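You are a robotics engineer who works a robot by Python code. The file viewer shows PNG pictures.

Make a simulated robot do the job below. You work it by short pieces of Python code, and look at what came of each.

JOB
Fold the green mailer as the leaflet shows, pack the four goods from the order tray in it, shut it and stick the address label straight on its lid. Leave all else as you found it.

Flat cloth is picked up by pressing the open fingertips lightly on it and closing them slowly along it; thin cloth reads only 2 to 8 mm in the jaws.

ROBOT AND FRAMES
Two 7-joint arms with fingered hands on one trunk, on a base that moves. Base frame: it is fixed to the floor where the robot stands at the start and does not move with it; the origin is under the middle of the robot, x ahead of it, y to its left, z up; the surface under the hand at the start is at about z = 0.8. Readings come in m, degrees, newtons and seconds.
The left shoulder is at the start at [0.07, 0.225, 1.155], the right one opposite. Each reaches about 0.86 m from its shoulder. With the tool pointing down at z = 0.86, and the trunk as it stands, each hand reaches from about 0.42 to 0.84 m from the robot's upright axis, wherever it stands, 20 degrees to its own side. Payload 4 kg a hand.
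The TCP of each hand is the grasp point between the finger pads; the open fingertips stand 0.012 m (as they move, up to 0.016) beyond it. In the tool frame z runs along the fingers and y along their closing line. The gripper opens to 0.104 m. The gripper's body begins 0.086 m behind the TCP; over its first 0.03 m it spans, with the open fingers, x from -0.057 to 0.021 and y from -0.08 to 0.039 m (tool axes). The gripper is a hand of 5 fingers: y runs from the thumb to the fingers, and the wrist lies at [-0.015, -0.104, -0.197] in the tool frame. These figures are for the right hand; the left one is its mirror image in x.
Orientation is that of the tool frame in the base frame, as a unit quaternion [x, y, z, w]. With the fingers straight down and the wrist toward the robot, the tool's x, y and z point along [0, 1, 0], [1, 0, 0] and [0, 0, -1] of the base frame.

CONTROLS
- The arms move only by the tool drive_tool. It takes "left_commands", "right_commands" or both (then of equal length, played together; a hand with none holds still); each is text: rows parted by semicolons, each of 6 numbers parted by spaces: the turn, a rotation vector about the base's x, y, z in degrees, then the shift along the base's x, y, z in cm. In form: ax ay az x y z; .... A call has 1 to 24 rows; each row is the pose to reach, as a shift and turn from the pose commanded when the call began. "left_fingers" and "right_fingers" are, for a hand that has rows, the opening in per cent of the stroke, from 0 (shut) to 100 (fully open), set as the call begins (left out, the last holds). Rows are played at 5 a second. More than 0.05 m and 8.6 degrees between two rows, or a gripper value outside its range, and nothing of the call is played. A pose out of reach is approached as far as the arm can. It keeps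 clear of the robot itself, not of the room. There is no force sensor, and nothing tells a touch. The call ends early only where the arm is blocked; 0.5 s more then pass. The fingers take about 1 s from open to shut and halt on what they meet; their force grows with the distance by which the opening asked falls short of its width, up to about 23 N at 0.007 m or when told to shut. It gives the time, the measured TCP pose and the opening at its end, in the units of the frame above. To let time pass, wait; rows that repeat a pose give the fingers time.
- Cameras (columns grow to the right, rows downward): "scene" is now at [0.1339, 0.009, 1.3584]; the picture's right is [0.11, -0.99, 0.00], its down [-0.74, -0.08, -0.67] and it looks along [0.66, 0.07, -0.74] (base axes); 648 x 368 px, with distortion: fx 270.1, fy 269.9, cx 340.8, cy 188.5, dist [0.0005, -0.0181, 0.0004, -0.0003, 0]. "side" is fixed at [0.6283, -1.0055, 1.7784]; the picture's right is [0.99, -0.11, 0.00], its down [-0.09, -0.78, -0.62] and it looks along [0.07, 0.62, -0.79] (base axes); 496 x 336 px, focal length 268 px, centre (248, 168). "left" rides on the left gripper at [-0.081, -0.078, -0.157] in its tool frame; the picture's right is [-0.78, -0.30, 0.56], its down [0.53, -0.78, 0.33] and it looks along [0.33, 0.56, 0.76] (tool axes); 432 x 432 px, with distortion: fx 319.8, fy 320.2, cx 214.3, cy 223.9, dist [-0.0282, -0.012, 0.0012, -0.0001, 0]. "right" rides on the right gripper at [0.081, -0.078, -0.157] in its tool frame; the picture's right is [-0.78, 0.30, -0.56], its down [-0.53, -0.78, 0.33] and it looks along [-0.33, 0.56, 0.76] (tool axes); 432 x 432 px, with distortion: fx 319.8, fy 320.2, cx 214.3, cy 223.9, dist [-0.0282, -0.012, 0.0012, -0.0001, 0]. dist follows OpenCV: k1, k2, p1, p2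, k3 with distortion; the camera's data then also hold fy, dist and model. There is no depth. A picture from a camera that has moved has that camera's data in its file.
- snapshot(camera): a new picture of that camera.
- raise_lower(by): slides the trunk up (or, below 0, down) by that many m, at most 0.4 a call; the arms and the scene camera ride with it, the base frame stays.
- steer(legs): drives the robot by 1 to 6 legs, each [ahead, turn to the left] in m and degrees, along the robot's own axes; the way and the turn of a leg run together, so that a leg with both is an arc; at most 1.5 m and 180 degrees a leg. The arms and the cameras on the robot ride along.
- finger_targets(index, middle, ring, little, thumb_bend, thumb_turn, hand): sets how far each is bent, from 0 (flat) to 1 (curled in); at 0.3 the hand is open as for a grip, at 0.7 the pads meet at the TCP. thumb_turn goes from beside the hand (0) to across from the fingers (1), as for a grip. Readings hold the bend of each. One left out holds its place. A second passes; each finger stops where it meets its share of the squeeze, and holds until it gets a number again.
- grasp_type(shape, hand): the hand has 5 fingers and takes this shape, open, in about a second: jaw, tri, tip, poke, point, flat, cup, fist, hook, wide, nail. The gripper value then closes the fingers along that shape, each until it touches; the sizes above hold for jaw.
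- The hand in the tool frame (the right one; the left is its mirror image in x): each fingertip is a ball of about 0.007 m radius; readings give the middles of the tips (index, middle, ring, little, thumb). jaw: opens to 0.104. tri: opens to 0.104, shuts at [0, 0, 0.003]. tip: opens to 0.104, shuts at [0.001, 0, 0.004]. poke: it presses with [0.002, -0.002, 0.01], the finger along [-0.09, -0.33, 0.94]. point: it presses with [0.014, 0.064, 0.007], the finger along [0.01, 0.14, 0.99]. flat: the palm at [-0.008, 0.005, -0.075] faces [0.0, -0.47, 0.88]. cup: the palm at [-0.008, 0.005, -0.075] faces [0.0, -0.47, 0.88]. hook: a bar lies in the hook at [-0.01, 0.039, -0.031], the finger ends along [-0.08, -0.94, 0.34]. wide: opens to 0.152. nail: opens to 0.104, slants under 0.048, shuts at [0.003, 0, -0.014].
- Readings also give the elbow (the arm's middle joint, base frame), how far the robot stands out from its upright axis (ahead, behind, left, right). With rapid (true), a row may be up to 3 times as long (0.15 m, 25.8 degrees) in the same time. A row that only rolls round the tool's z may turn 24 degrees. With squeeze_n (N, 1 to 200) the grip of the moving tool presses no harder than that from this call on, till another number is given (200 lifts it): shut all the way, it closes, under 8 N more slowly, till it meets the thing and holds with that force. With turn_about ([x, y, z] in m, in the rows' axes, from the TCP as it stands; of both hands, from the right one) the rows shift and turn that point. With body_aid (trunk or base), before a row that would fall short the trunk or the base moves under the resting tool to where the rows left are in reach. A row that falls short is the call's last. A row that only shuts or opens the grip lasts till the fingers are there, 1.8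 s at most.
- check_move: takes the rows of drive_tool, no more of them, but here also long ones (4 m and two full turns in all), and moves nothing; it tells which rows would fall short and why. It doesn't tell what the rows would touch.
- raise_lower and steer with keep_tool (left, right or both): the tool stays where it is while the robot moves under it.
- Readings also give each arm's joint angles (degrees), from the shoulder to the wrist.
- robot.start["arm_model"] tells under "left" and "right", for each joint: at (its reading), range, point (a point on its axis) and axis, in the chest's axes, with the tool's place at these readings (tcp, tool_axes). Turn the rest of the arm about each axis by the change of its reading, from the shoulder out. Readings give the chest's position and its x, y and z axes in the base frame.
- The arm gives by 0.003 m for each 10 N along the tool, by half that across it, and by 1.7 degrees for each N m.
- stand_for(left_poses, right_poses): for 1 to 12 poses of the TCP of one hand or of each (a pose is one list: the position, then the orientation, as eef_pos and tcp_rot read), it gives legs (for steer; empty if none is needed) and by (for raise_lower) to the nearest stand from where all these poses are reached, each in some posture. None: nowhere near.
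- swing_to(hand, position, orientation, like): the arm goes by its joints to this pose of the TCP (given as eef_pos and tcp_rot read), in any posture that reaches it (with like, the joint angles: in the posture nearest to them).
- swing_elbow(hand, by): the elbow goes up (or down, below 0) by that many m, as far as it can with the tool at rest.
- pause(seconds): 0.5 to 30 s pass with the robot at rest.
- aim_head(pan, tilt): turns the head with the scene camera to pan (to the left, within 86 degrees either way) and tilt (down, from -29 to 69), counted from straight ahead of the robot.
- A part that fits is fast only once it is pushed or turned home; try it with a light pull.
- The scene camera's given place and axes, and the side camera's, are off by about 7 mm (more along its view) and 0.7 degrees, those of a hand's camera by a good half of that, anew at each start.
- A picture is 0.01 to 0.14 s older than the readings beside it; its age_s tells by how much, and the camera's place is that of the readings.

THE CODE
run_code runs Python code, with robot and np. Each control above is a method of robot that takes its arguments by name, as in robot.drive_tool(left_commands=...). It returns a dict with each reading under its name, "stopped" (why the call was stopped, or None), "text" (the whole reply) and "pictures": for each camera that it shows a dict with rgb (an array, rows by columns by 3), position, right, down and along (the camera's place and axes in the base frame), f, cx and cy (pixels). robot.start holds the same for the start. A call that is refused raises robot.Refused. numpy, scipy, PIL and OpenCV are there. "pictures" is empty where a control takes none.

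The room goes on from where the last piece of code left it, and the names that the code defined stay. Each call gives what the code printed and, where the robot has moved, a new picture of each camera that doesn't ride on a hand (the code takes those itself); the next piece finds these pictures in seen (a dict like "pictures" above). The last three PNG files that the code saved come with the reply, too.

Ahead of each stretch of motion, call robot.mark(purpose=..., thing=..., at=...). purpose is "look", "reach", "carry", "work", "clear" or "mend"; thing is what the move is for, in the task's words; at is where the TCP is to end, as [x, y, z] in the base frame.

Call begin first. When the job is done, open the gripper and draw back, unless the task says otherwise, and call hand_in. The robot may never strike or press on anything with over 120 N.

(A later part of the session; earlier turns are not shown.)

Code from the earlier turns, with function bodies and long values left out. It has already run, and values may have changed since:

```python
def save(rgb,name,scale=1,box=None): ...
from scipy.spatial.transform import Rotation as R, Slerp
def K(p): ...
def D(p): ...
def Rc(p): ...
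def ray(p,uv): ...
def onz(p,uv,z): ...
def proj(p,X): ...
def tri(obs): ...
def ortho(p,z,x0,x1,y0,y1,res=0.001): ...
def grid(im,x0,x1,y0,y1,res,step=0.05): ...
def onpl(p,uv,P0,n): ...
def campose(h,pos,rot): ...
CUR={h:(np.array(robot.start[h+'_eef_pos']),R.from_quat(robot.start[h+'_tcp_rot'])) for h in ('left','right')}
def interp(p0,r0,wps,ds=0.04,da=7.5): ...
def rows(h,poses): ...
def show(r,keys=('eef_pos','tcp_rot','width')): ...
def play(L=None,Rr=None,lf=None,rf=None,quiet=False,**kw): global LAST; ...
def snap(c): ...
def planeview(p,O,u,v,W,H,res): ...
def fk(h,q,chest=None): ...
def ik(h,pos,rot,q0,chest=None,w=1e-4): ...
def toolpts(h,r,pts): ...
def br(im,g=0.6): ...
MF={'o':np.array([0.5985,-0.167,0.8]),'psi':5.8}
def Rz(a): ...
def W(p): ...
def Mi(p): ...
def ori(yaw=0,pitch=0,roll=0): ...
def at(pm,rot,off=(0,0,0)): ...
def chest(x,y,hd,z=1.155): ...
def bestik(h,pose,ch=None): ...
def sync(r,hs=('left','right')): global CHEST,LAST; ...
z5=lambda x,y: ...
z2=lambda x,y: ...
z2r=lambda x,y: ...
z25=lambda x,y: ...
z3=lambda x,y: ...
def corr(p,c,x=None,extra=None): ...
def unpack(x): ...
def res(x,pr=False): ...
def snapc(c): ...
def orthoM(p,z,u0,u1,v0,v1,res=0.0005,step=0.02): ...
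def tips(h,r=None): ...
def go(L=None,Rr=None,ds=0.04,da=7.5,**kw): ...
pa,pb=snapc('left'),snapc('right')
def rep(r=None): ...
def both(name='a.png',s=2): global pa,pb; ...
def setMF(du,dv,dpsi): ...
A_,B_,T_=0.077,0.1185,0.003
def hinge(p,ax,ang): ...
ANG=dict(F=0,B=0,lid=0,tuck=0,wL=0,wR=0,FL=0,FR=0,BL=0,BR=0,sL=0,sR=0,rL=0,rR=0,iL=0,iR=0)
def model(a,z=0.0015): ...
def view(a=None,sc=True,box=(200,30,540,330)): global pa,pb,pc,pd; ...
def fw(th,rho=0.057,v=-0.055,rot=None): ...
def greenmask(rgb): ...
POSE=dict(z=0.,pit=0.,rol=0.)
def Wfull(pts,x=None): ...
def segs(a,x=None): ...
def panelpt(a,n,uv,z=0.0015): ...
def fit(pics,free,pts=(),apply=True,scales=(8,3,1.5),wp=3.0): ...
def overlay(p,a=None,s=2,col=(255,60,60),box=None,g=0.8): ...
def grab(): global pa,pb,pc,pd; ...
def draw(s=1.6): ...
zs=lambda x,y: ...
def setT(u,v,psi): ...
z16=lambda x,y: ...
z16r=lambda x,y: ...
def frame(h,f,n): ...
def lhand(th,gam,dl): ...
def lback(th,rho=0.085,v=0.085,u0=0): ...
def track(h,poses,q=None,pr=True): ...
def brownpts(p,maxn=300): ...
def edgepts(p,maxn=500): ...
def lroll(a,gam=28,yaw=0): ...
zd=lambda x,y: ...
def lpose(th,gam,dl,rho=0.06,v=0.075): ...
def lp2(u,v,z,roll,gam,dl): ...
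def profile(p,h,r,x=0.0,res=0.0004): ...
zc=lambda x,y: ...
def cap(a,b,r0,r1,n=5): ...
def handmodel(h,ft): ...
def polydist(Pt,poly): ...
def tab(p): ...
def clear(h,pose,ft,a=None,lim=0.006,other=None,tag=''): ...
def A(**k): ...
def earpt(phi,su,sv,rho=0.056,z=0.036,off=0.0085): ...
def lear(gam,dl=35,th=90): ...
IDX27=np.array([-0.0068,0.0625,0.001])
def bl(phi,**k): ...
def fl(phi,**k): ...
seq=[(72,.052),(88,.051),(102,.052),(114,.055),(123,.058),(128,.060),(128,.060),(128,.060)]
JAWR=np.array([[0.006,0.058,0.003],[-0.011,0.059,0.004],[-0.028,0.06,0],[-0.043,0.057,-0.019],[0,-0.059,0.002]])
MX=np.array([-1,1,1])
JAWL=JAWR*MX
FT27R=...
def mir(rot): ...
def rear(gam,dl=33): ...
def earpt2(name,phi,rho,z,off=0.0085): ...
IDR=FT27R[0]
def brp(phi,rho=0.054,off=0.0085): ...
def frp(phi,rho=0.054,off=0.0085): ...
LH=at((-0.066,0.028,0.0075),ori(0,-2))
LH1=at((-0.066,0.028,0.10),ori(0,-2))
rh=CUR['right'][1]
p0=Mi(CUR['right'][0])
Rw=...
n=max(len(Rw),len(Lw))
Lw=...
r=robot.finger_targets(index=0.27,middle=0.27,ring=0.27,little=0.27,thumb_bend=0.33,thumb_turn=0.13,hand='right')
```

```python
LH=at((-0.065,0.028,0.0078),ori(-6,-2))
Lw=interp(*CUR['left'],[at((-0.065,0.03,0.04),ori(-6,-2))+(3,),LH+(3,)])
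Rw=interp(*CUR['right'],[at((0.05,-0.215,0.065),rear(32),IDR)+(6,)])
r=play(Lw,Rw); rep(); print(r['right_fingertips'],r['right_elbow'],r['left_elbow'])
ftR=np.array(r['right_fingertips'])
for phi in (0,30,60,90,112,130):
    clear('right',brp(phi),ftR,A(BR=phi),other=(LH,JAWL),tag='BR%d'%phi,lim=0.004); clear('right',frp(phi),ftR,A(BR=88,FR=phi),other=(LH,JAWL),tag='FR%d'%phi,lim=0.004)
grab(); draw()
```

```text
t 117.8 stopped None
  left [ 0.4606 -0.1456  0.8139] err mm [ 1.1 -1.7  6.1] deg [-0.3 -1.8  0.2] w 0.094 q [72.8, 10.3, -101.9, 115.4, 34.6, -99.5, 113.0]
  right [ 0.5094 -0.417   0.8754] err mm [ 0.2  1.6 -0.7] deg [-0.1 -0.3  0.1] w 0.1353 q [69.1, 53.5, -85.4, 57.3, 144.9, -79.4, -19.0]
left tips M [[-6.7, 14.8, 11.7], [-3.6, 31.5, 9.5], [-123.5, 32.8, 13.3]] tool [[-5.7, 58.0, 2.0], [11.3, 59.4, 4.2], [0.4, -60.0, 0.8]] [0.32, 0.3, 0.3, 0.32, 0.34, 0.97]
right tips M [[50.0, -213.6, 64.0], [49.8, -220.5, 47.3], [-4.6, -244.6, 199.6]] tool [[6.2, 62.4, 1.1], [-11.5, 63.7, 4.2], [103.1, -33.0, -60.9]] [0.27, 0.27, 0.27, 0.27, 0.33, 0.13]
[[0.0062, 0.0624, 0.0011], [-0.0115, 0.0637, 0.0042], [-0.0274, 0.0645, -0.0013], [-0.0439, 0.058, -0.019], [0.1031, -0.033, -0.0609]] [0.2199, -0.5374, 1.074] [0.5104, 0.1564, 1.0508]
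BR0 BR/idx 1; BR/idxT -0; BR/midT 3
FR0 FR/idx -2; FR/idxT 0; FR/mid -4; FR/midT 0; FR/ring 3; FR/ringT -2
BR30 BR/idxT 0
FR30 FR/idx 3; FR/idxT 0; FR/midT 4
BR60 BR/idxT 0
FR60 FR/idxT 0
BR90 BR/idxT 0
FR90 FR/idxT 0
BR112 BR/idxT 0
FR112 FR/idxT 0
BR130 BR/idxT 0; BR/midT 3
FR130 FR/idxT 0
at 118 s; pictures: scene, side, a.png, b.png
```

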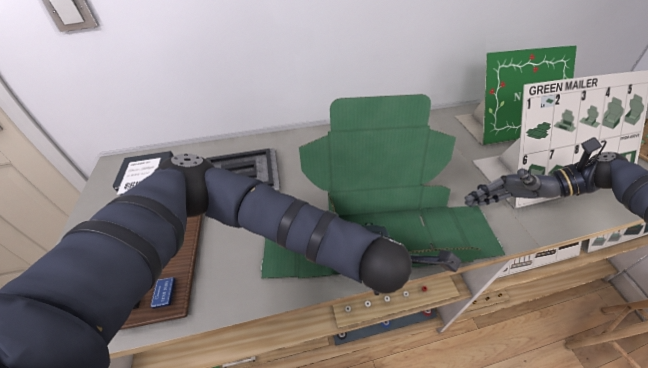

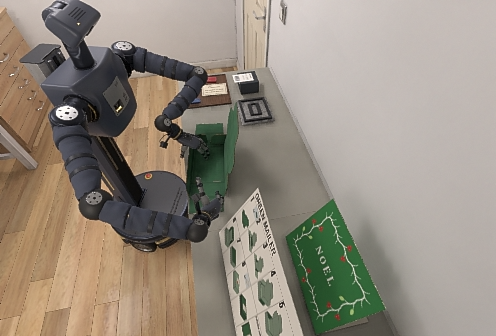

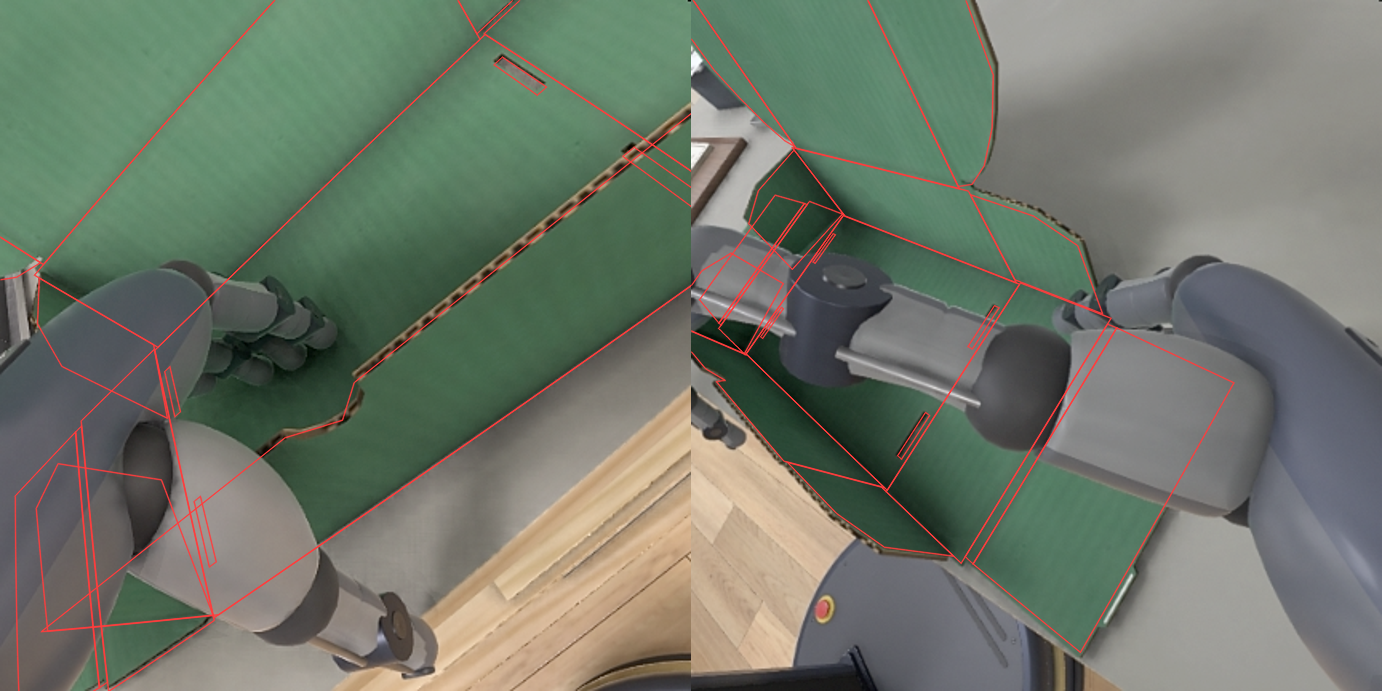

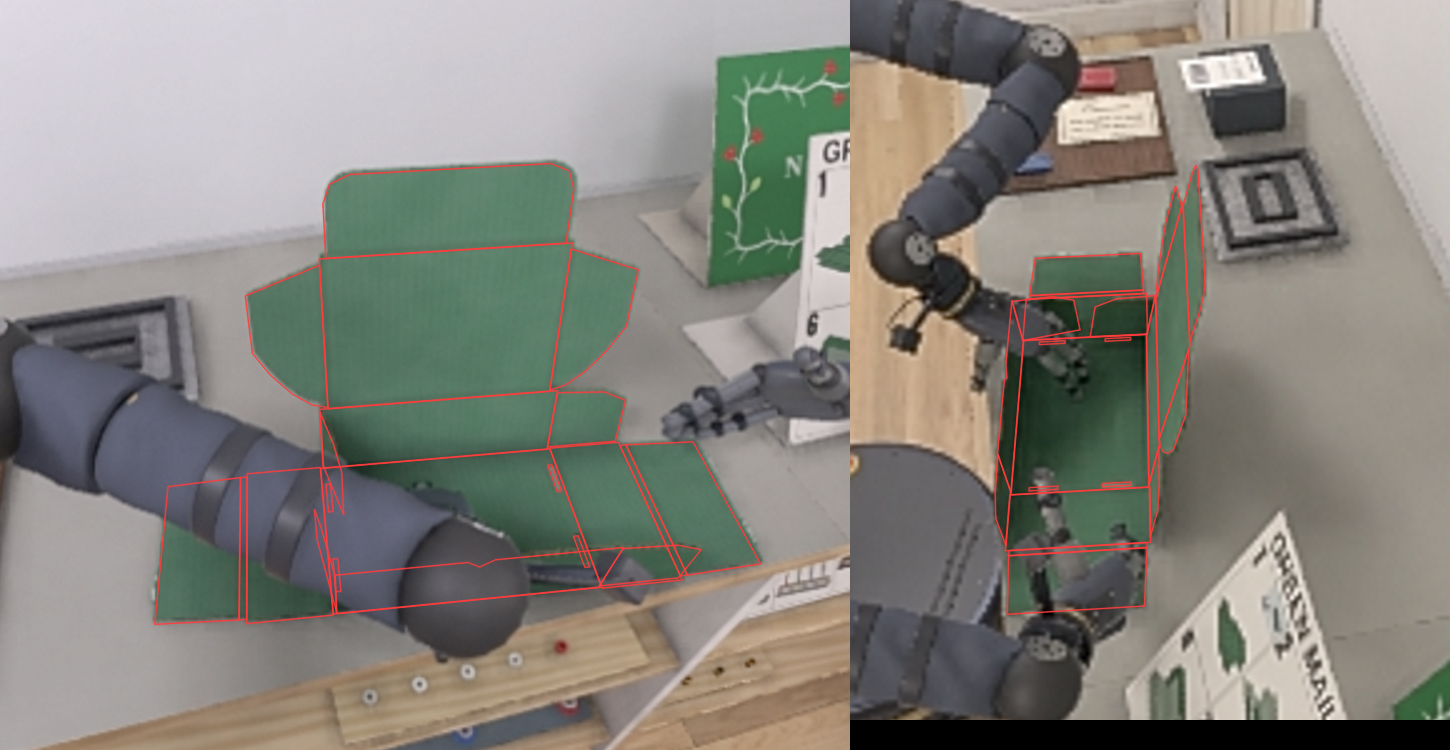

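```python
IDR=np.array([0.0062,0.0624,0.0011])
seq=[(0,.054),(15,.054),(30,.053),(45,.052),(60,.051),(75,.050),(90,.050),(103,.052),(115,.055),(125,.058),(131,.060),(131,.060),(131,.060)]
Rw=interp(*CUR['right'],[at((0.085,-0.207,0.05),rear(31),IDR),at((0.108,-0.195,0.046),rear(30),IDR),brp(0,off=0.016)]+[brp(p,q) for p,q in seq]+[brp(110,.058),brp(90,.056),at((0.005,-0.16,0.052),rear(44),IDR)],da=8.5)
for i in range(3): clear('right',Rw[i],ftR,tag=str(i),lim=0.004)
c=robot.check_move(right_commands=rows('right',Rw))['text']; print(len(Rw),c)
robot.mark(purpose='work',thing='green mailer back-right ear',at=list(brp(131)[0]))
if 'short' not in c:
    r=play(None,Rw)
    Rw=interp(*CUR['right'],[at((-0.025,-0.197,0.05),rear(45),IDR),at((-0.06,-0.208,0.049),rear(46),IDR),at((-0.099,-0.203,0.049),rear(46),IDR),frp(0,off=0.02)],da=8.5)
    robot.mark(purpose='reach',thing='green mailer front-right ear',at=list(Rw[-1][0]))
    r=play(None,Rw)
ANG.update(BR=86)
grab(); fit([pa,pb,pc,pd],['B','F'],scales=(3,1.5)); draw(); rep()
```

```text
0 
1 leaf/palm 13; leaf/wrist 13; leaf2/palm 13; leaf2/wrist 13
2 leaf/wrist 19; leaf2/wrist 19; table/litT 3
20 every row is in reach
right fingertips at the last pose, as now bent (base frame): [[0.522, -0.333, 0.851], [0.522, -0.34, 0.836], [0.523, -0.353, 0.824], [0.522, -0.379, 0.821], [0.447, -0.351, 0.98]]
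t 124.9 stopped None
  left [ 0.4605 -0.1448  0.8148] err mm [ 1.  -0.9  7. ] deg [-0.1 -1.8  0.3] w 0.0951 q [73.4, 10.2, -102.2, 115.6, 35.2, -99.4, 113.6]
  right [ 0.4621 -0.3517  0.8554] err mm [ 0.4 -0.3 -1.7] deg [-0.1 -0.3  0. ] w 0.1349 q [56.3, 68.9, -79.6, 90.5, 144.3, -50.3, -15.6]
t 126.3 stopped None
  left [ 0.4607 -0.1448  0.8149] err mm [ 1.2 -0.9  7.1] deg [-0.2 -1.7  0.3] w 0.0951 q [73.4, 10.2, -102.2, 115.6, 35.2, -99.4, 113.6]
  right [ 0.3582 -0.3547  0.8509] err mm [0.4 0.3 0.4] deg [ 0.1 -0.   0. ] w 0.1357 q [43.6, 85.8, -77.7, 106.6, 153.2, -43.7, -28.9]
{'B': 81.3, 'F': 90.1}
box in table frame [-72.5  -6.5] -7.9
left tips M [[-6.6, 15.6, 12.6], [-3.6, 32.1, 10.7], [-123.4, 33.5, 14.4]] tool [[-5.7, 58.0, 2.0], [11.0, 59.4, 4.0], [0.4, -60.0, 0.8]] [0.32, 0.3, 0.3, 0.32, 0.34, 0.97]
right tips M [[-97.5, -168.1, 46.5], [-97.2, -176.0, 30.3], [-175.0, -187.8, 174.7]] tool [[6.4, 62.9, 2.2], [-11.5, 63.7, 4.2], [103.3, -33.9, -61.7]] [0.27, 0.27, 0.27, 0.27, 0.33, 0.14]
at 127 s; pictures: scene, side, a.png, b.png
```

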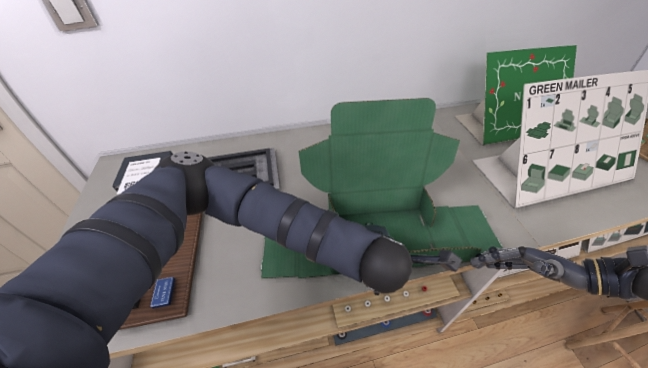

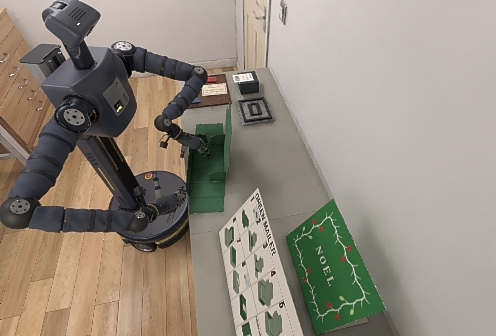

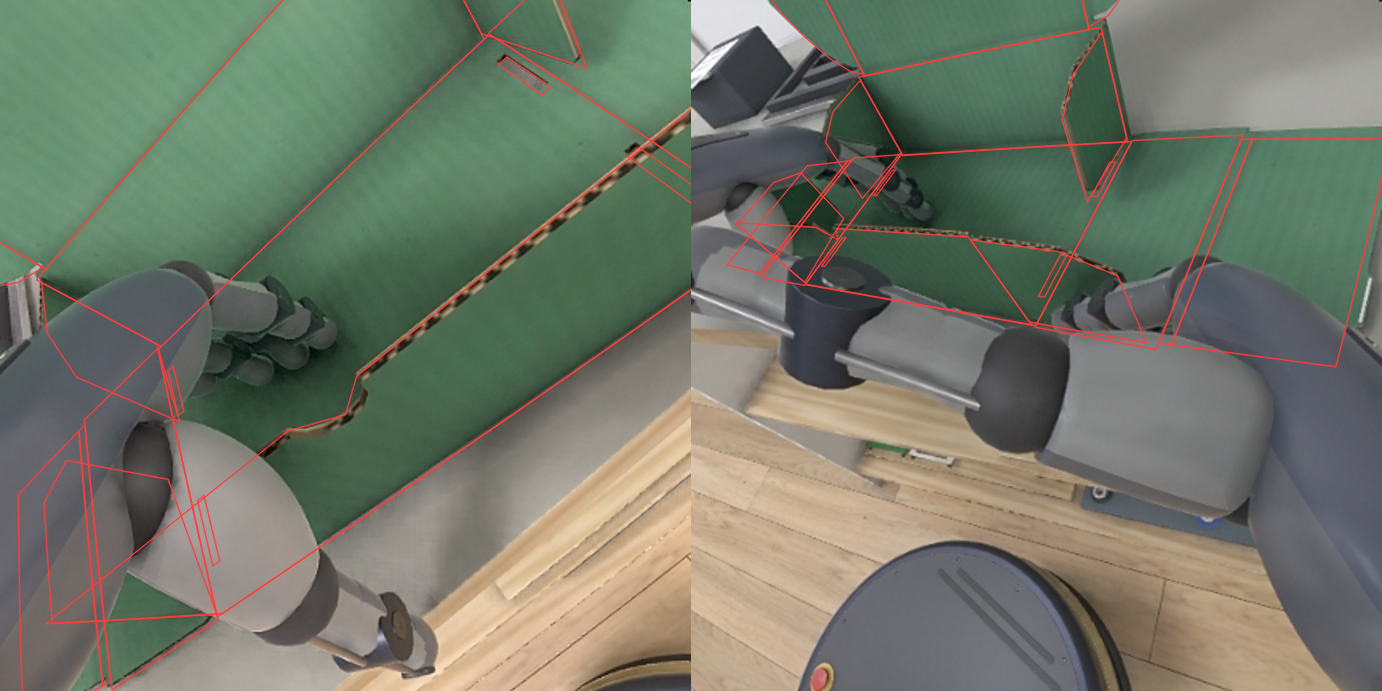

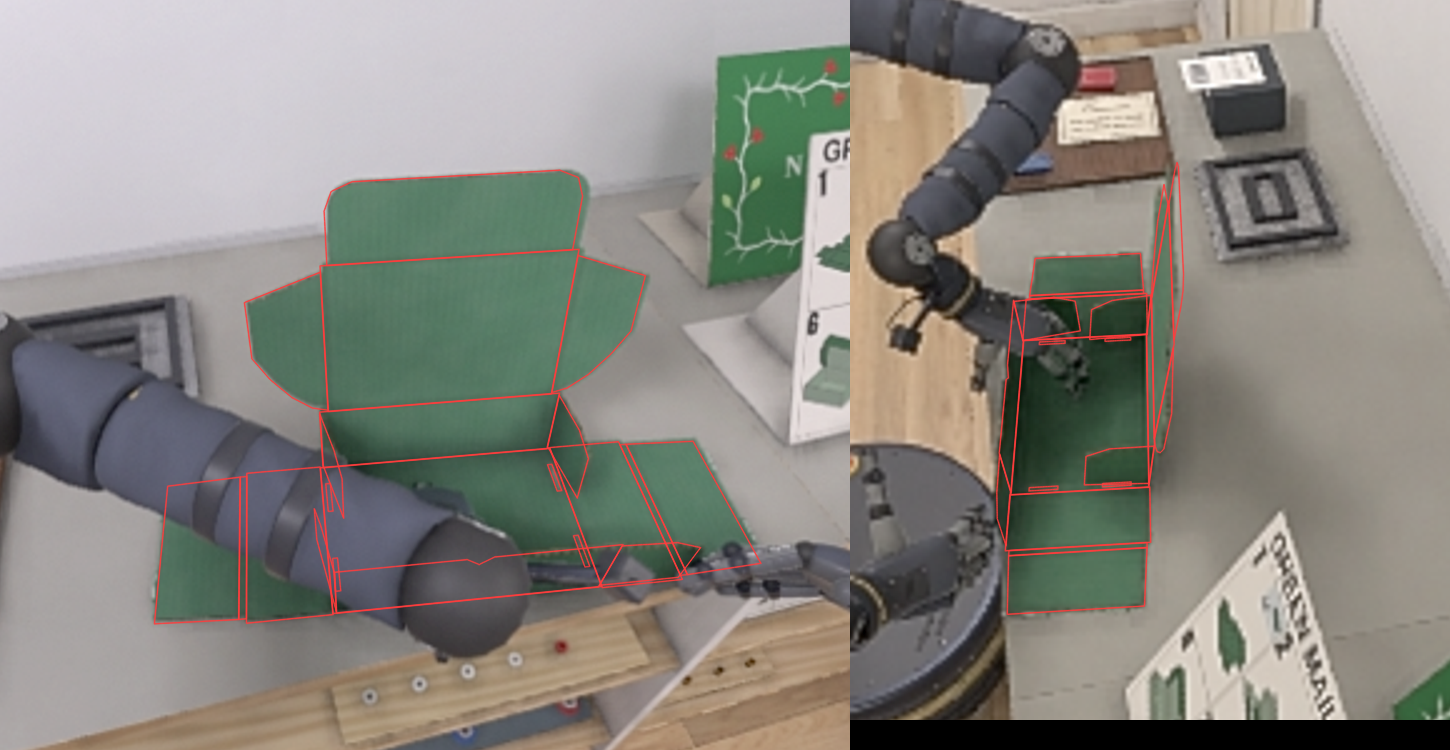

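```python
ANG['F']=89
seq=[(0,.054),(15,.054),(30,.053),(45,.052),(60,.051),(75,.050),(90,.050),(103,.052),(115,.055),(126,.058),(133,.060),(133,.060),(133,.060)]
Rw=interp(*CUR['right'],[frp(p,q) for p,q in seq]+[frp(112,.058),frp(92,.056),at((-0.02,-0.16,0.058),rear(36),IDR),at((-0.025,-0.2,0.075),rear(34),IDR)],da=8.5)
c=robot.check_move(right_commands=rows('right',Rw))['text']; print(len(Rw),c)
robot.mark(purpose='work',thing='green mailer front-right ear',at=list(frp(133)[0]))
if 'short' not in c: r=play(None,Rw)
ANG.update(FR=86)
grab(); fit([pa,pb,pc,pd],['u','v','psi','B','F'],scales=(2,1.5)); draw(); rep()
```

```text
19 every row is in reach
right fingertips at the last pose, as now bent (base frame): [[0.491, -0.372, 0.874], [0.49, -0.379, 0.858], [0.492, -0.392, 0.847], [0.494, -0.417, 0.844], [0.431, -0.4, 1.01]]
t 133.4 stopped None
  left [ 0.4607 -0.1449  0.8147] err mm [ 1.2 -1.   6.9] deg [-0.2 -1.7  0.3] w 0.095 q [73.4, 10.2, -102.3, 115.5, 35.2, -99.3, 113.5]
  right [ 0.4341 -0.3977  0.8835] err mm [ 0.1  1.  -2.1] deg [-0.2  0.1 -0.2] w 0.1351 q [60.8, 69.5, -78.6, 82.2, 143.0, -69.8, -14.7]
{'u': 3.5, 'v': -0.9, 'psi': 0.2, 'B': 82.5, 'F': 83.5}
box in table frame [-69.2  -7.9] -7.7
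left tips M [[-10.1, 16.5, 12.4], [-6.9, 33.0, 10.5], [-126.8, 34.8, 14.2]] tool [[-5.7, 58.0, 2.0], [11.0, 59.4, 4.0], [0.4, -60.0, 0.8]] [0.32, 0.3, 0.3, 0.32, 0.34, 0.97]
right tips M [[-30.3, -197.3, 72.4], [-28.2, -205.0, 57.8], [-87.2, -227.7, 208.5]] tool [[6.4, 61.8, 2.4], [-10.0, 64.5, 2.9], [103.3, -33.9, -61.7]] [0.28, 0.27, 0.27, 0.27, 0.33, 0.14]
at 134 s; pictures: scene, side, a.png, b.png
```

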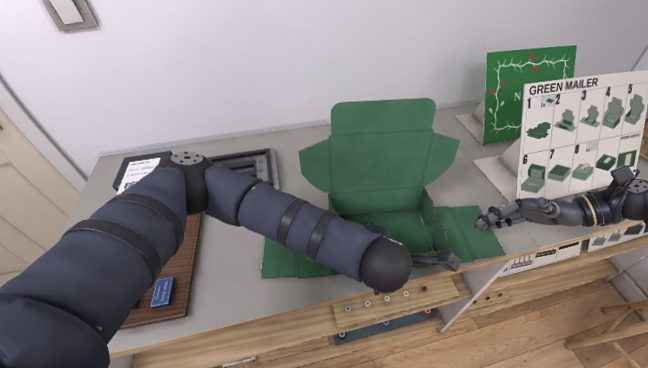

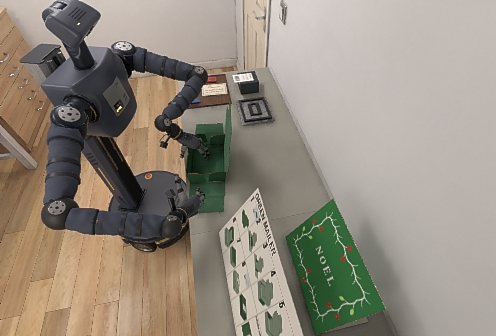

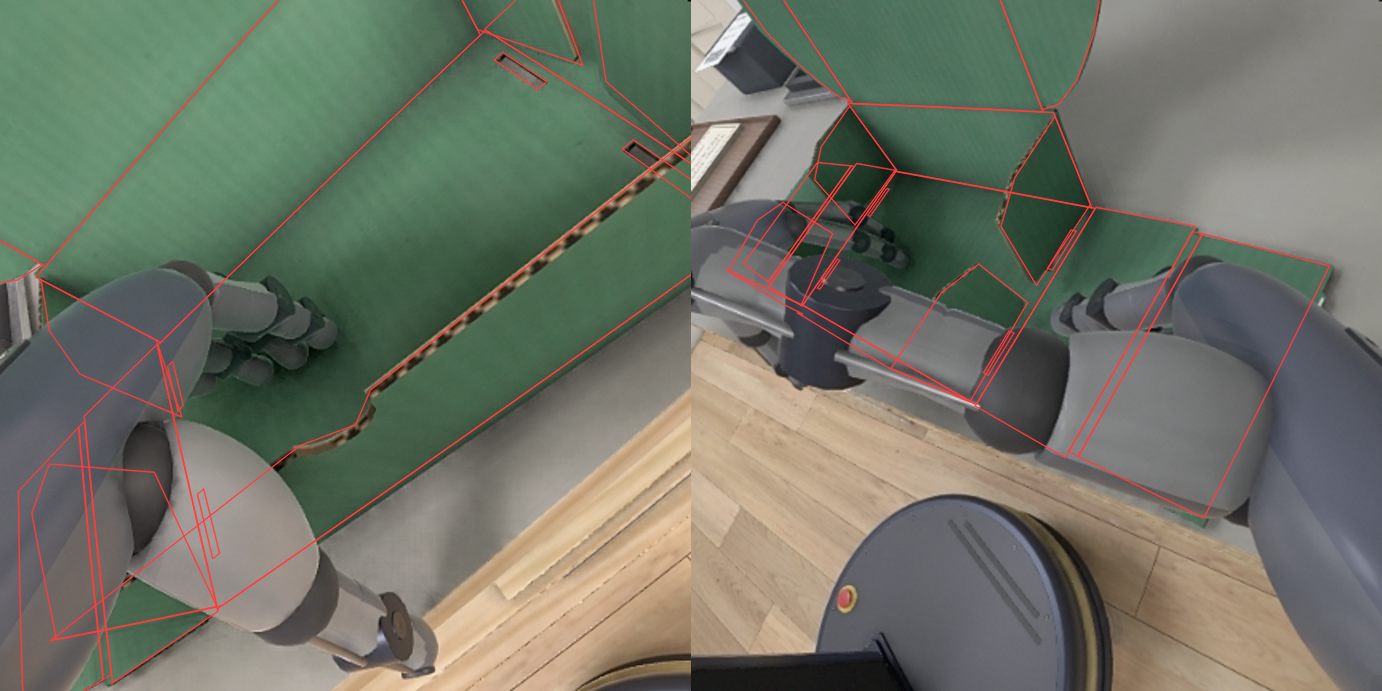

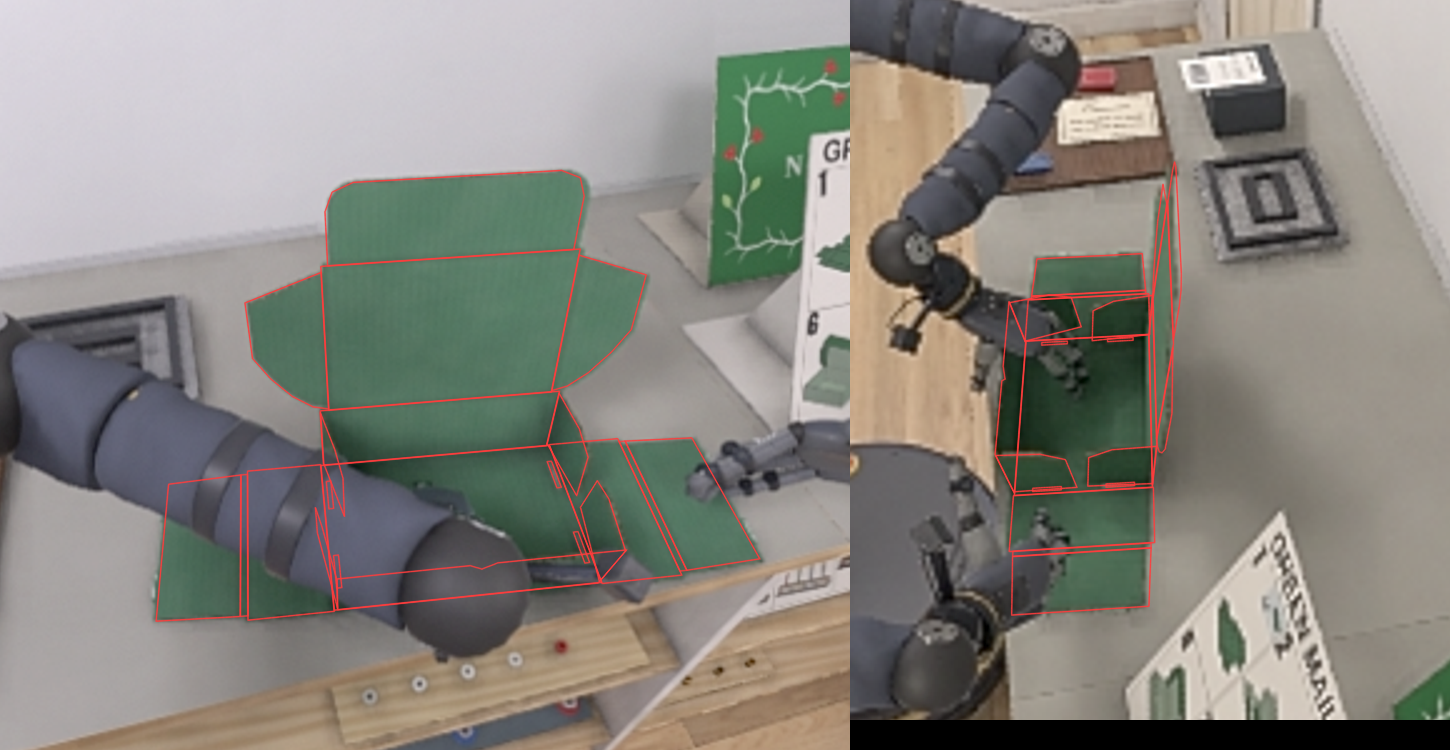

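```python
ANG['F']=84
THR=np.array([0,-0.059,0.002])
def sp(w,z,u=-0.02,sv=-1): return (u,sv*(B_+w),z)
def rthumb(w,z,pitch,u=-0.02,yaw=85,off=THR): return at(sp(w,z,u),ori(yaw,pitch),off)
RPRE=rthumb(0.175,0.014,60,-0.042,72)
Rw=interp(*CUR['right'],[rthumb(0.16,0.07,45,-0.06,68),RPRE],da=8.5)
for i,p in enumerate(Rw): clear('right',p,JAWR,tag=str(i),lim=0.004)
print(robot.check_move(right_commands=rows('right',Rw))['text'])
q=track('right',Rw[::3]+[RPRE])
q=track('right',[rthumb(0.11,0.06,58,-0.03,78),rthumb(0.02,0.107,55),rthumb(0.01,0.055,55,yaw=90),rthumb(0.01,0.05,25,yaw=90,off=(0,-0.04,0.002)),rthumb(0.01,0.035,0,yaw=90,off=(0,-0.012,0.002))],q)
```

```text
0 
1 
2 
3 
4 
5 
6 
7 
8 
9 
10 
11 
every row is in reach
right fingertips at the last pose, as now bent (base frame): [[0.489, -0.408, 0.917], [0.506, -0.411, 0.92], [0.521, -0.42, 0.922], [0.529, -0.444, 0.926], [0.363, -0.47, 0.867]]
[ 59  70 -77  82 145 -68 -24] e0.000 elbow [-0.39 -0.41  0.29] wrist [-0.095 -0.423  0.197]
[ 54  71 -71  84 151 -65 -50] e0.000 elbow [-0.4  -0.41  0.29] wrist [-0.106 -0.428  0.199]
[ 48  71 -64  83 158 -66 -77] e0.000 elbow [-0.41 -0.4   0.28] wrist [-0.113 -0.435  0.192]
[  41   68  -55   79  162  -72 -103] e0.000 elbow [-0.41 -0.4   0.26] wrist [-0.111 -0.445  0.179]
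[  38   50  -47   47  162  -97 -110] e0.000 elbow [-0.35 -0.35  0.19] wrist [-0.088 -0.484  0.074]
[  39   53  -48   66  161  -87 -103] e0.000 elbow [-0.35 -0.36  0.2 ] wrist [-0.055 -0.42   0.127]
[ 45  50 -51  81 156 -76 -93] e0.000 elbow [-0.33 -0.36  0.21] wrist [-0.022 -0.328  0.184]
[ 44  44 -53  72 153 -83 -99] e0.000 elbow [-0.31 -0.34  0.19] wrist [-0.005 -0.318  0.132]
[ 53  49 -62  85 128 -72 -83] e0.000 elbow [-0.3  -0.36  0.23] wrist [-0.005 -0.271  0.203]
[ 61  48 -71  92 105 -71 -67] e0.000 elbow [-0.28 -0.36  0.25] wrist [-0.005 -0.221  0.234]
at 136 s; pictures: scene, side
```

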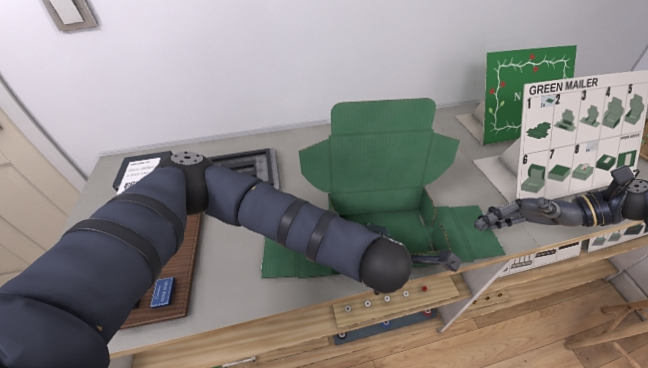

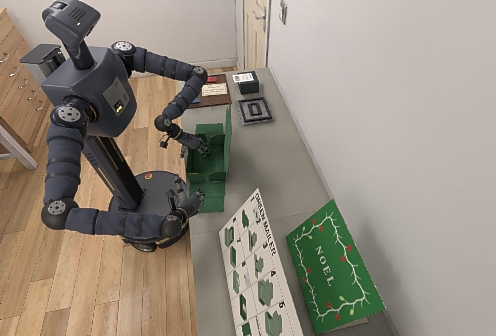

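```python
rlp=ori(-2,4)
LP=at((-0.0815,0.03,0.047),rlp); LUP=at((-0.068,0.03,0.09),rlp)
Lw=interp(*CUR['left'],[at((-0.068,0.029,0.025),ori(-6,0))+(2,),LP+(3,)])
print(robot.check_move(left_commands=rows('left',Lw+[LUP]))['text'])
robot.mark(purpose='reach',thing='green mailer right side wall',at=list(RPRE[0]))
r=play(Lw,Rw,lf=35,rf=100)
robot.mark(purpose='work',thing='green mailer (lift its front to get under the side wall)',at=list(LUP[0]))
r=play([LP]*4+interp(*LP,[LUP+(5,)]),lf=0,squeeze_n=14)
setMF(0.0,0,0); POSE.update(z=22,pit=16,rol=0)
grab(); fit([pa,pb,pc,pd],['u','v','psi','z','pit','rol','B','F','sR']); draw(); rep()
print(np.round(Mi(Wfull(model(ANG)['iR'])),3))
```

```text
every row is in reach
left fingertips at the last pose, as now bent (base frame): [[0.519, -0.153, 0.892], [0.521, -0.137, 0.89], [0.522, -0.12, 0.894], [0.52, -0.104, 0.913], [0.402, -0.139, 0.885]]
t 141.2 stopped None
  left [ 0.4491 -0.1436  0.8472] err mm [ 2.7 -1.   0.2] deg [ 0.1  0.  -0.2] w 0.0369 q [74.9, 6.9, -100.4, 119.4, 36.0, -109.4, 119.1]
  right [ 0.4838 -0.4393  0.8663] err mm [-0.   1.9  0.2] deg [-0.2  0.2 -0.1] w 0.0976 q [30.6, 45.5, -23.9, 50.9, 146.9, -98.9, -101.4]
t 144.8 stopped None
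  left [ 0.4619 -0.1443  0.8885] err mm [ 2.  -1.2 -1.5] deg [ 0.1 -0.1 -0.2] w 0.0 q [85.5, 7.3, -99.6, 120.6, 46.6, -106.4, 121.0]
  right [ 0.4841 -0.4393  0.8663] err mm [0.3 1.9 0.2] deg [-0.1  0.2 -0.1] w 0.0976 q [30.4, 45.8, -23.8, 51.6, 147.1, -98.5, -100.9]
{'u': 7.1, 'v': 1.3, 'psi': 1.8, 'z': 19.3, 'pit': 15.5, 'rol': 0.2, 'B': 83.0, 'F': 76.0, 'sR': 0.3}
box in table frame [-61.9  -7.6] -5.9
left tips M [[-68.9, 20.6, 84.6], [-67.2, 40.4, 85.5], [-81.0, 29.3, 84.9]] tool [[-9.0, 3.6, 4.1], [10.9, 4.0, 3.3], [-1.2, -9.0, 3.0]] [0.7, 0.71, 0.71, 0.72, 0.69, 1.0]
right tips M [[-43.2, -233.1, 115.1], [-26.6, -237.2, 115.9], [-58.8, -291.9, 15.3]] tool [[5.8, 58.2, 3.1], [-11.2, 59.8, 4.2], [0.2, -58.5, 0.8]] [0.3, 0.3, 0.3, 0.32, 0.35, 0.97]
[[-0.071 -0.199  0.04 ]
 [-0.068 -0.27   0.04 ]
 [ 0.068 -0.27   0.002]
 [ 0.072 -0.199  0.001]]
at 145 s; pictures: scene, side, a.png, b.png
```

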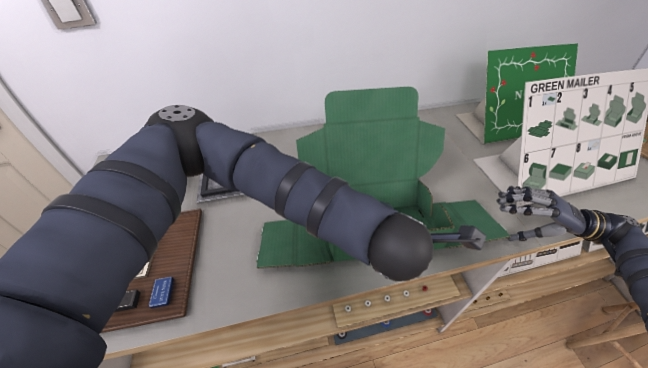

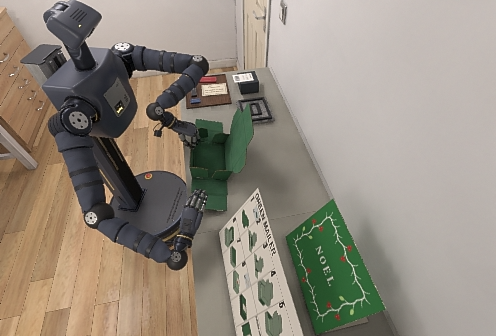

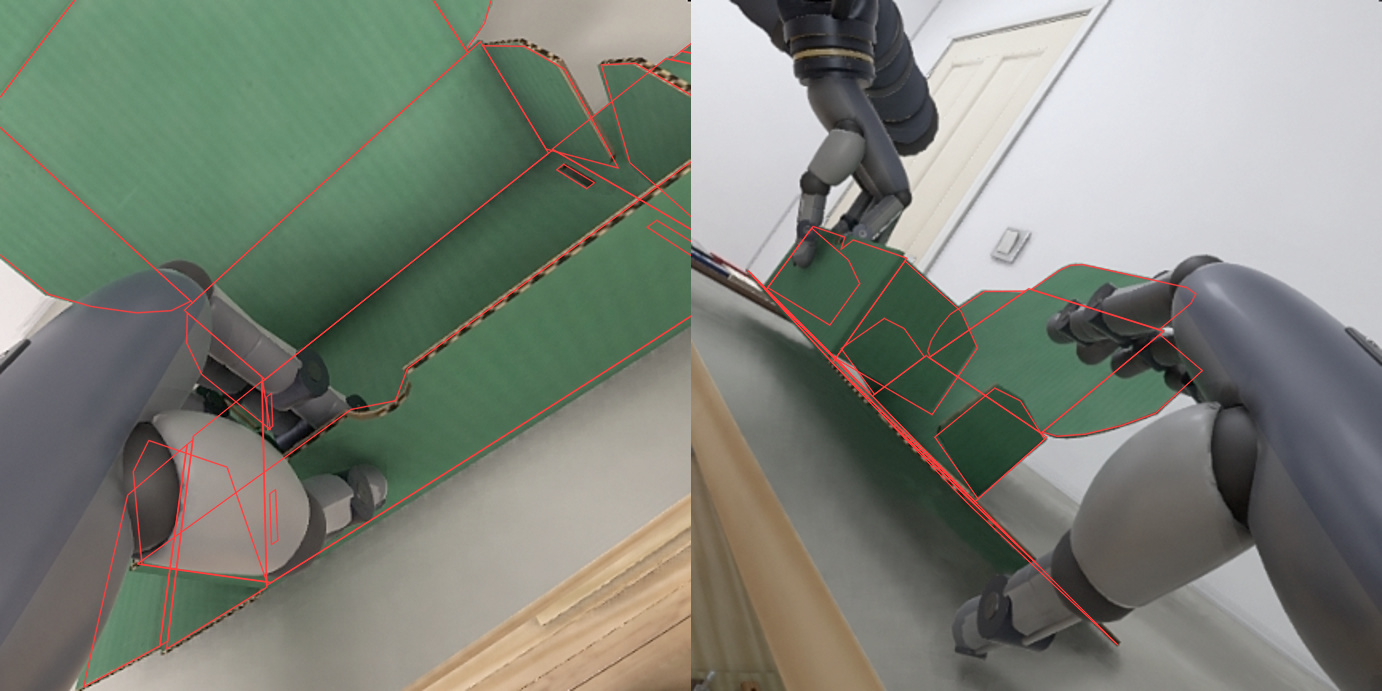

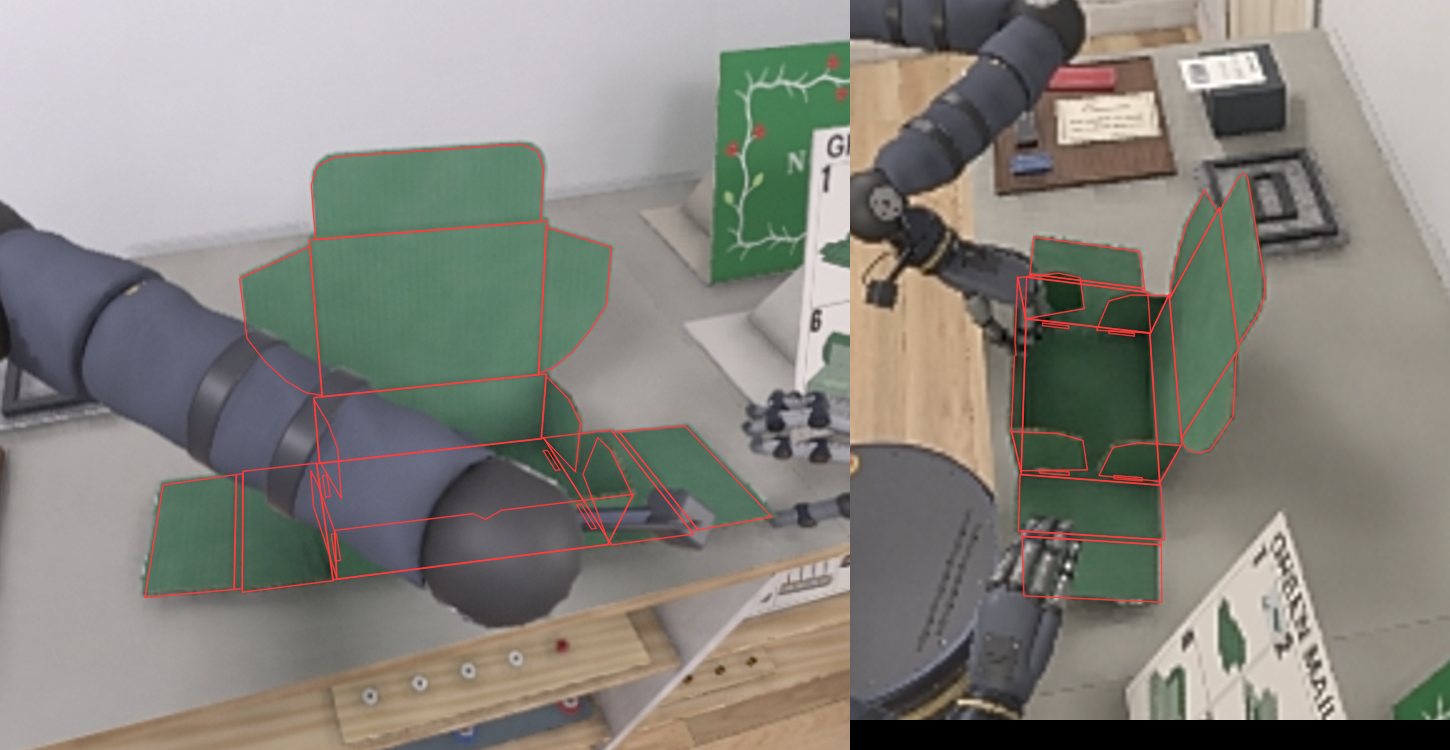

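```python
rlp=CUR['left'][1]; pl_=Mi(CUR['left'][0]); print(pl_)
robot.mark(purpose='work',thing='green mailer right side wall',at=list(rthumb(0.128,0.016,60,-0.045,74)[0]))
r=go(None,[rthumb(0.128,0.015,60,-0.045,74)+(3,)],quiet=True)
r=go([(W((-0.08,pl_[1],0.06)),rlp,2),(W((-0.079,pl_[1],0.047)),rlp,2)],quiet=True)
LH=at((-0.066,0.034,0.0078),ori(-6,-2))
r=go([at((-0.078,pl_[1],0.047),ori(-4,3))+(2,),at((-0.068,0.033,0.035),ori(-6,0))+(2,),LH+(3,)],lf=100)
POSE.update(z=0,pit=0,rol=0); ANG.update(sR=12,rR=2,iR=2,F=84)
grab(); fit([pa,pb,pc,pd],['u','v','psi','B','F','sR','rR']); draw(); rep()
```

```text
[-0.0742  0.0311  0.09  ]
t 149.2 stopped None
  left [ 0.4698 -0.1412  0.8133] err mm [ 1.7 -1.   5.5] deg [ 0.1 -1.3  0.1] w 0.1015 q [79.4, 9.8, -106.5, 115.0, 40.4, -95.5, 118.5]
  right [ 0.4943 -0.3941  0.8676] err mm [-1.4  0.   0.5] deg [-0.4  0.  -0.2] w 0.0995 q [30.1, 42.6, -24.6, 56.9, 144.7, -95.5, -99.2]
{'u': 5.2, 'v': 10.9, 'psi': 0.8, 'B': 82.6, 'F': 85.7, 'sR': 10.5, 'rR': -8.2}
box in table frame [-55.6   2.7] -5.0
left tips M [[-12.0, 10.3, 9.5], [-12.8, 27.3, 9.9], [-127.7, 30.5, 11.6]] tool [[-6.0, 58.3, 3.0], [10.8, 55.5, 2.7], [0.4, -59.0, 2.5]] [0.3, 0.33, 0.31, 0.33, 0.3, 0.97]
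right tips M [[-43.5, -197.6, 116.2], [-26.8, -200.9, 117.1], [-56.0, -260.0, 15.9]] tool [[5.8, 58.2, 3.1], [-11.2, 59.8, 4.2], [-0.4, -60.4, -0.8]] [0.3, 0.3, 0.3, 0.31, 0.05, 0.97]
at 149 s; pictures: scene, side, a.png, b.png
```

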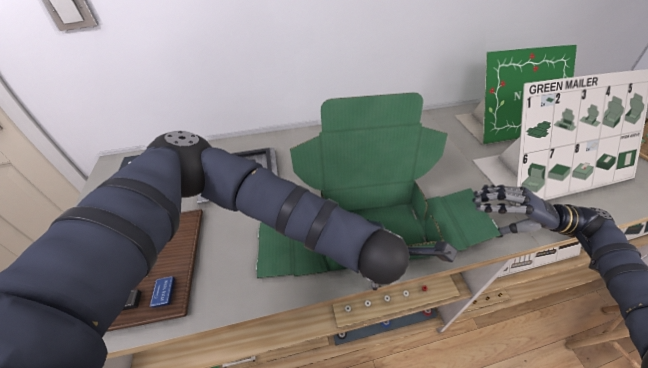

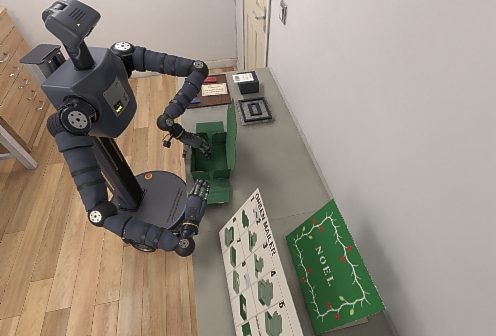

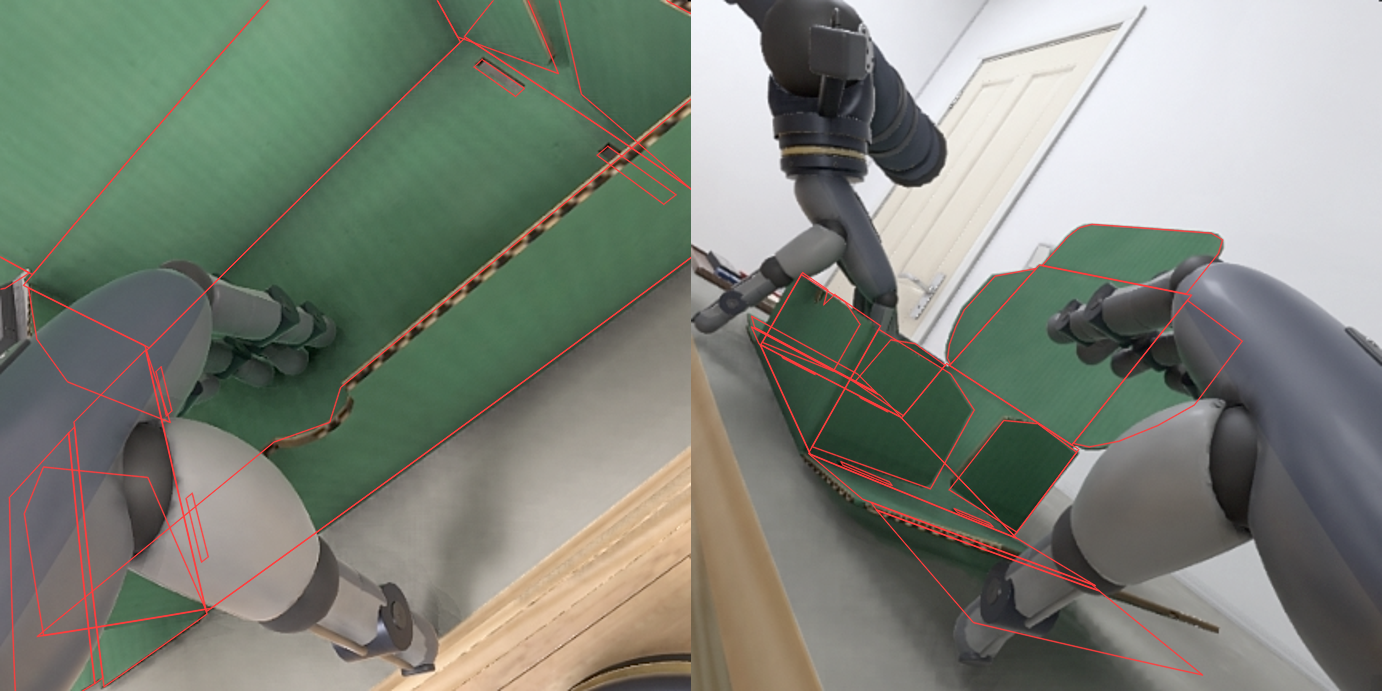

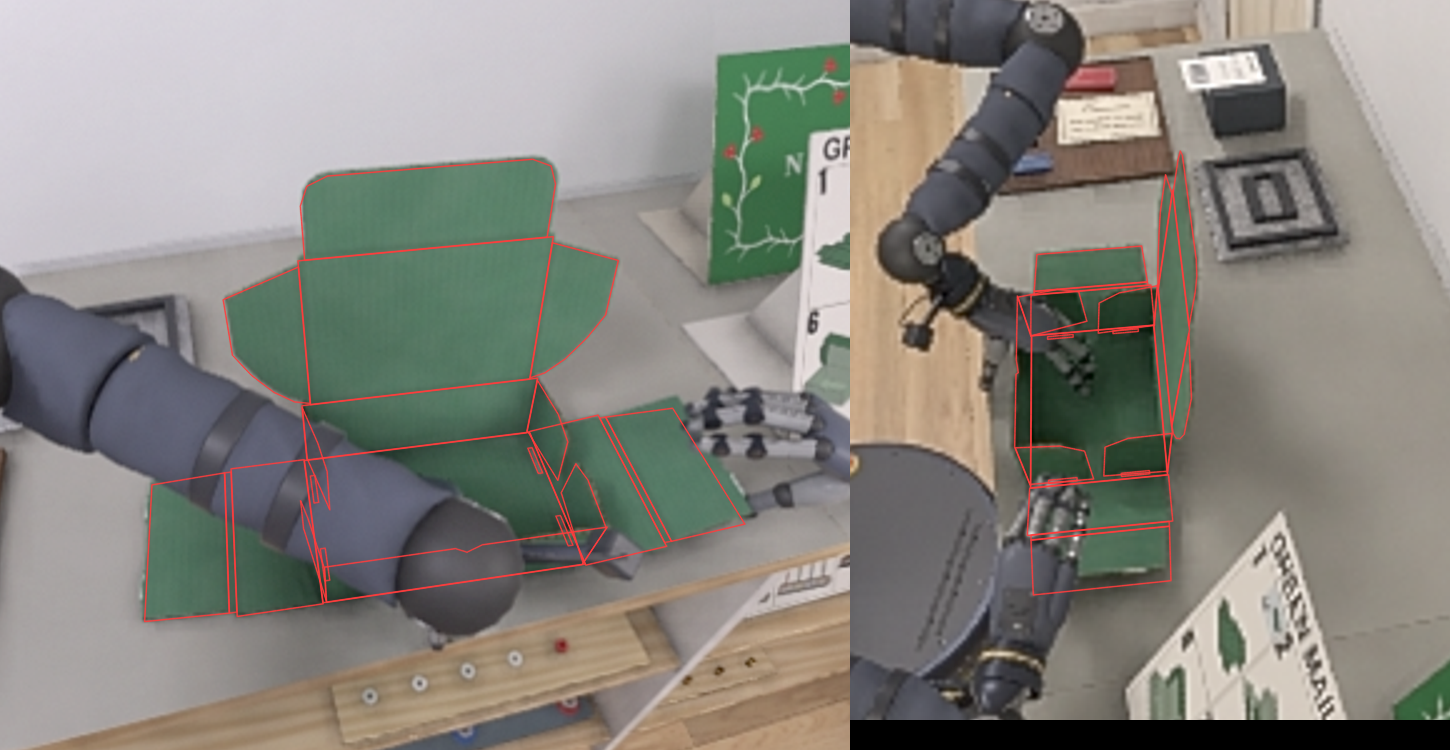

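```python
path=[(0.124,0.02,-0.045,76,60),(0.117,0.04,-0.038,78,60),(0.106,0.064,-0.032,80,59),(0.09,0.086,-0.027,82,58),(0.068,0.103,-0.023,84,57),(0.045,0.112,-0.02,86,56),(0.024,0.11,-0.02,88,55)]
Rw=interp(*CUR['right'],[rthumb(w,z,p,u_,y)+(2,) for w,z,u_,y,p in path])
for i in (9,11,13): clear('right',Rw[i],JAWR,A(sR=60,rR=25,iR=25),other=(CUR['left'],JAWL),tag=str(i),lim=0.004)
c=robot.check_move(right_commands=rows('right',Rw))['text']; print(c)
robot.mark(purpose='work',thing='green mailer right side wall',at=list(Rw[-1][0]))
if 'short' not in c: r=play(None,Rw)
ANG.update(sR=60,rR=25,iR=22)
grab(); draw(); rep()
```

```text
9 
11 
13 iR/th 3; iR/thT -9
every row is in reach
right fingertips at the last pose, as now bent (base frame): [[0.516, -0.237, 1.005], [0.533, -0.236, 1.005], [0.549, -0.239, 1.008], [0.565, -0.257, 1.015], [0.521, -0.308, 0.909]]
t 152.5 stopped None
  left [ 0.4727 -0.1414  0.8142] err mm [ 4.6 -1.2  6.4] deg [-0.1 -2.1  0.1] w 0.1041 q [79.3, 9.8, -107.0, 114.6, 39.4, -95.3, 118.5]
  right [ 0.5227 -0.2727  0.9609] err mm [1.2 1.4 1.4] deg [-0.3  0.  -0.1] w 0.1003 q [40.8, 37.5, -31.8, 74.2, 139.5, -88.6, -82.2]
left tips M [[-9.1, 10.0, 11.3], [-4.6, 26.3, 10.5], [-124.8, 30.2, 11.6]] tool [[-6.0, 58.3, 3.0], [10.7, 60.8, 3.8], [0.4, -59.0, 2.5]] [0.3, 0.29, 0.3, 0.3, 0.3, 0.97]
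right tips M [[-22.1, -72.6, 206.6], [-5.0, -71.4, 207.3], [-18.0, -140.7, 112.2]] tool [[5.8, 58.2, 3.1], [-11.2, 59.8, 4.2], [-0.9, -58.1, 2.3]] [0.3, 0.3, 0.3, 0.31, 0.17, 0.95]
at 152 s; pictures: scene, side, a.png, b.png
```

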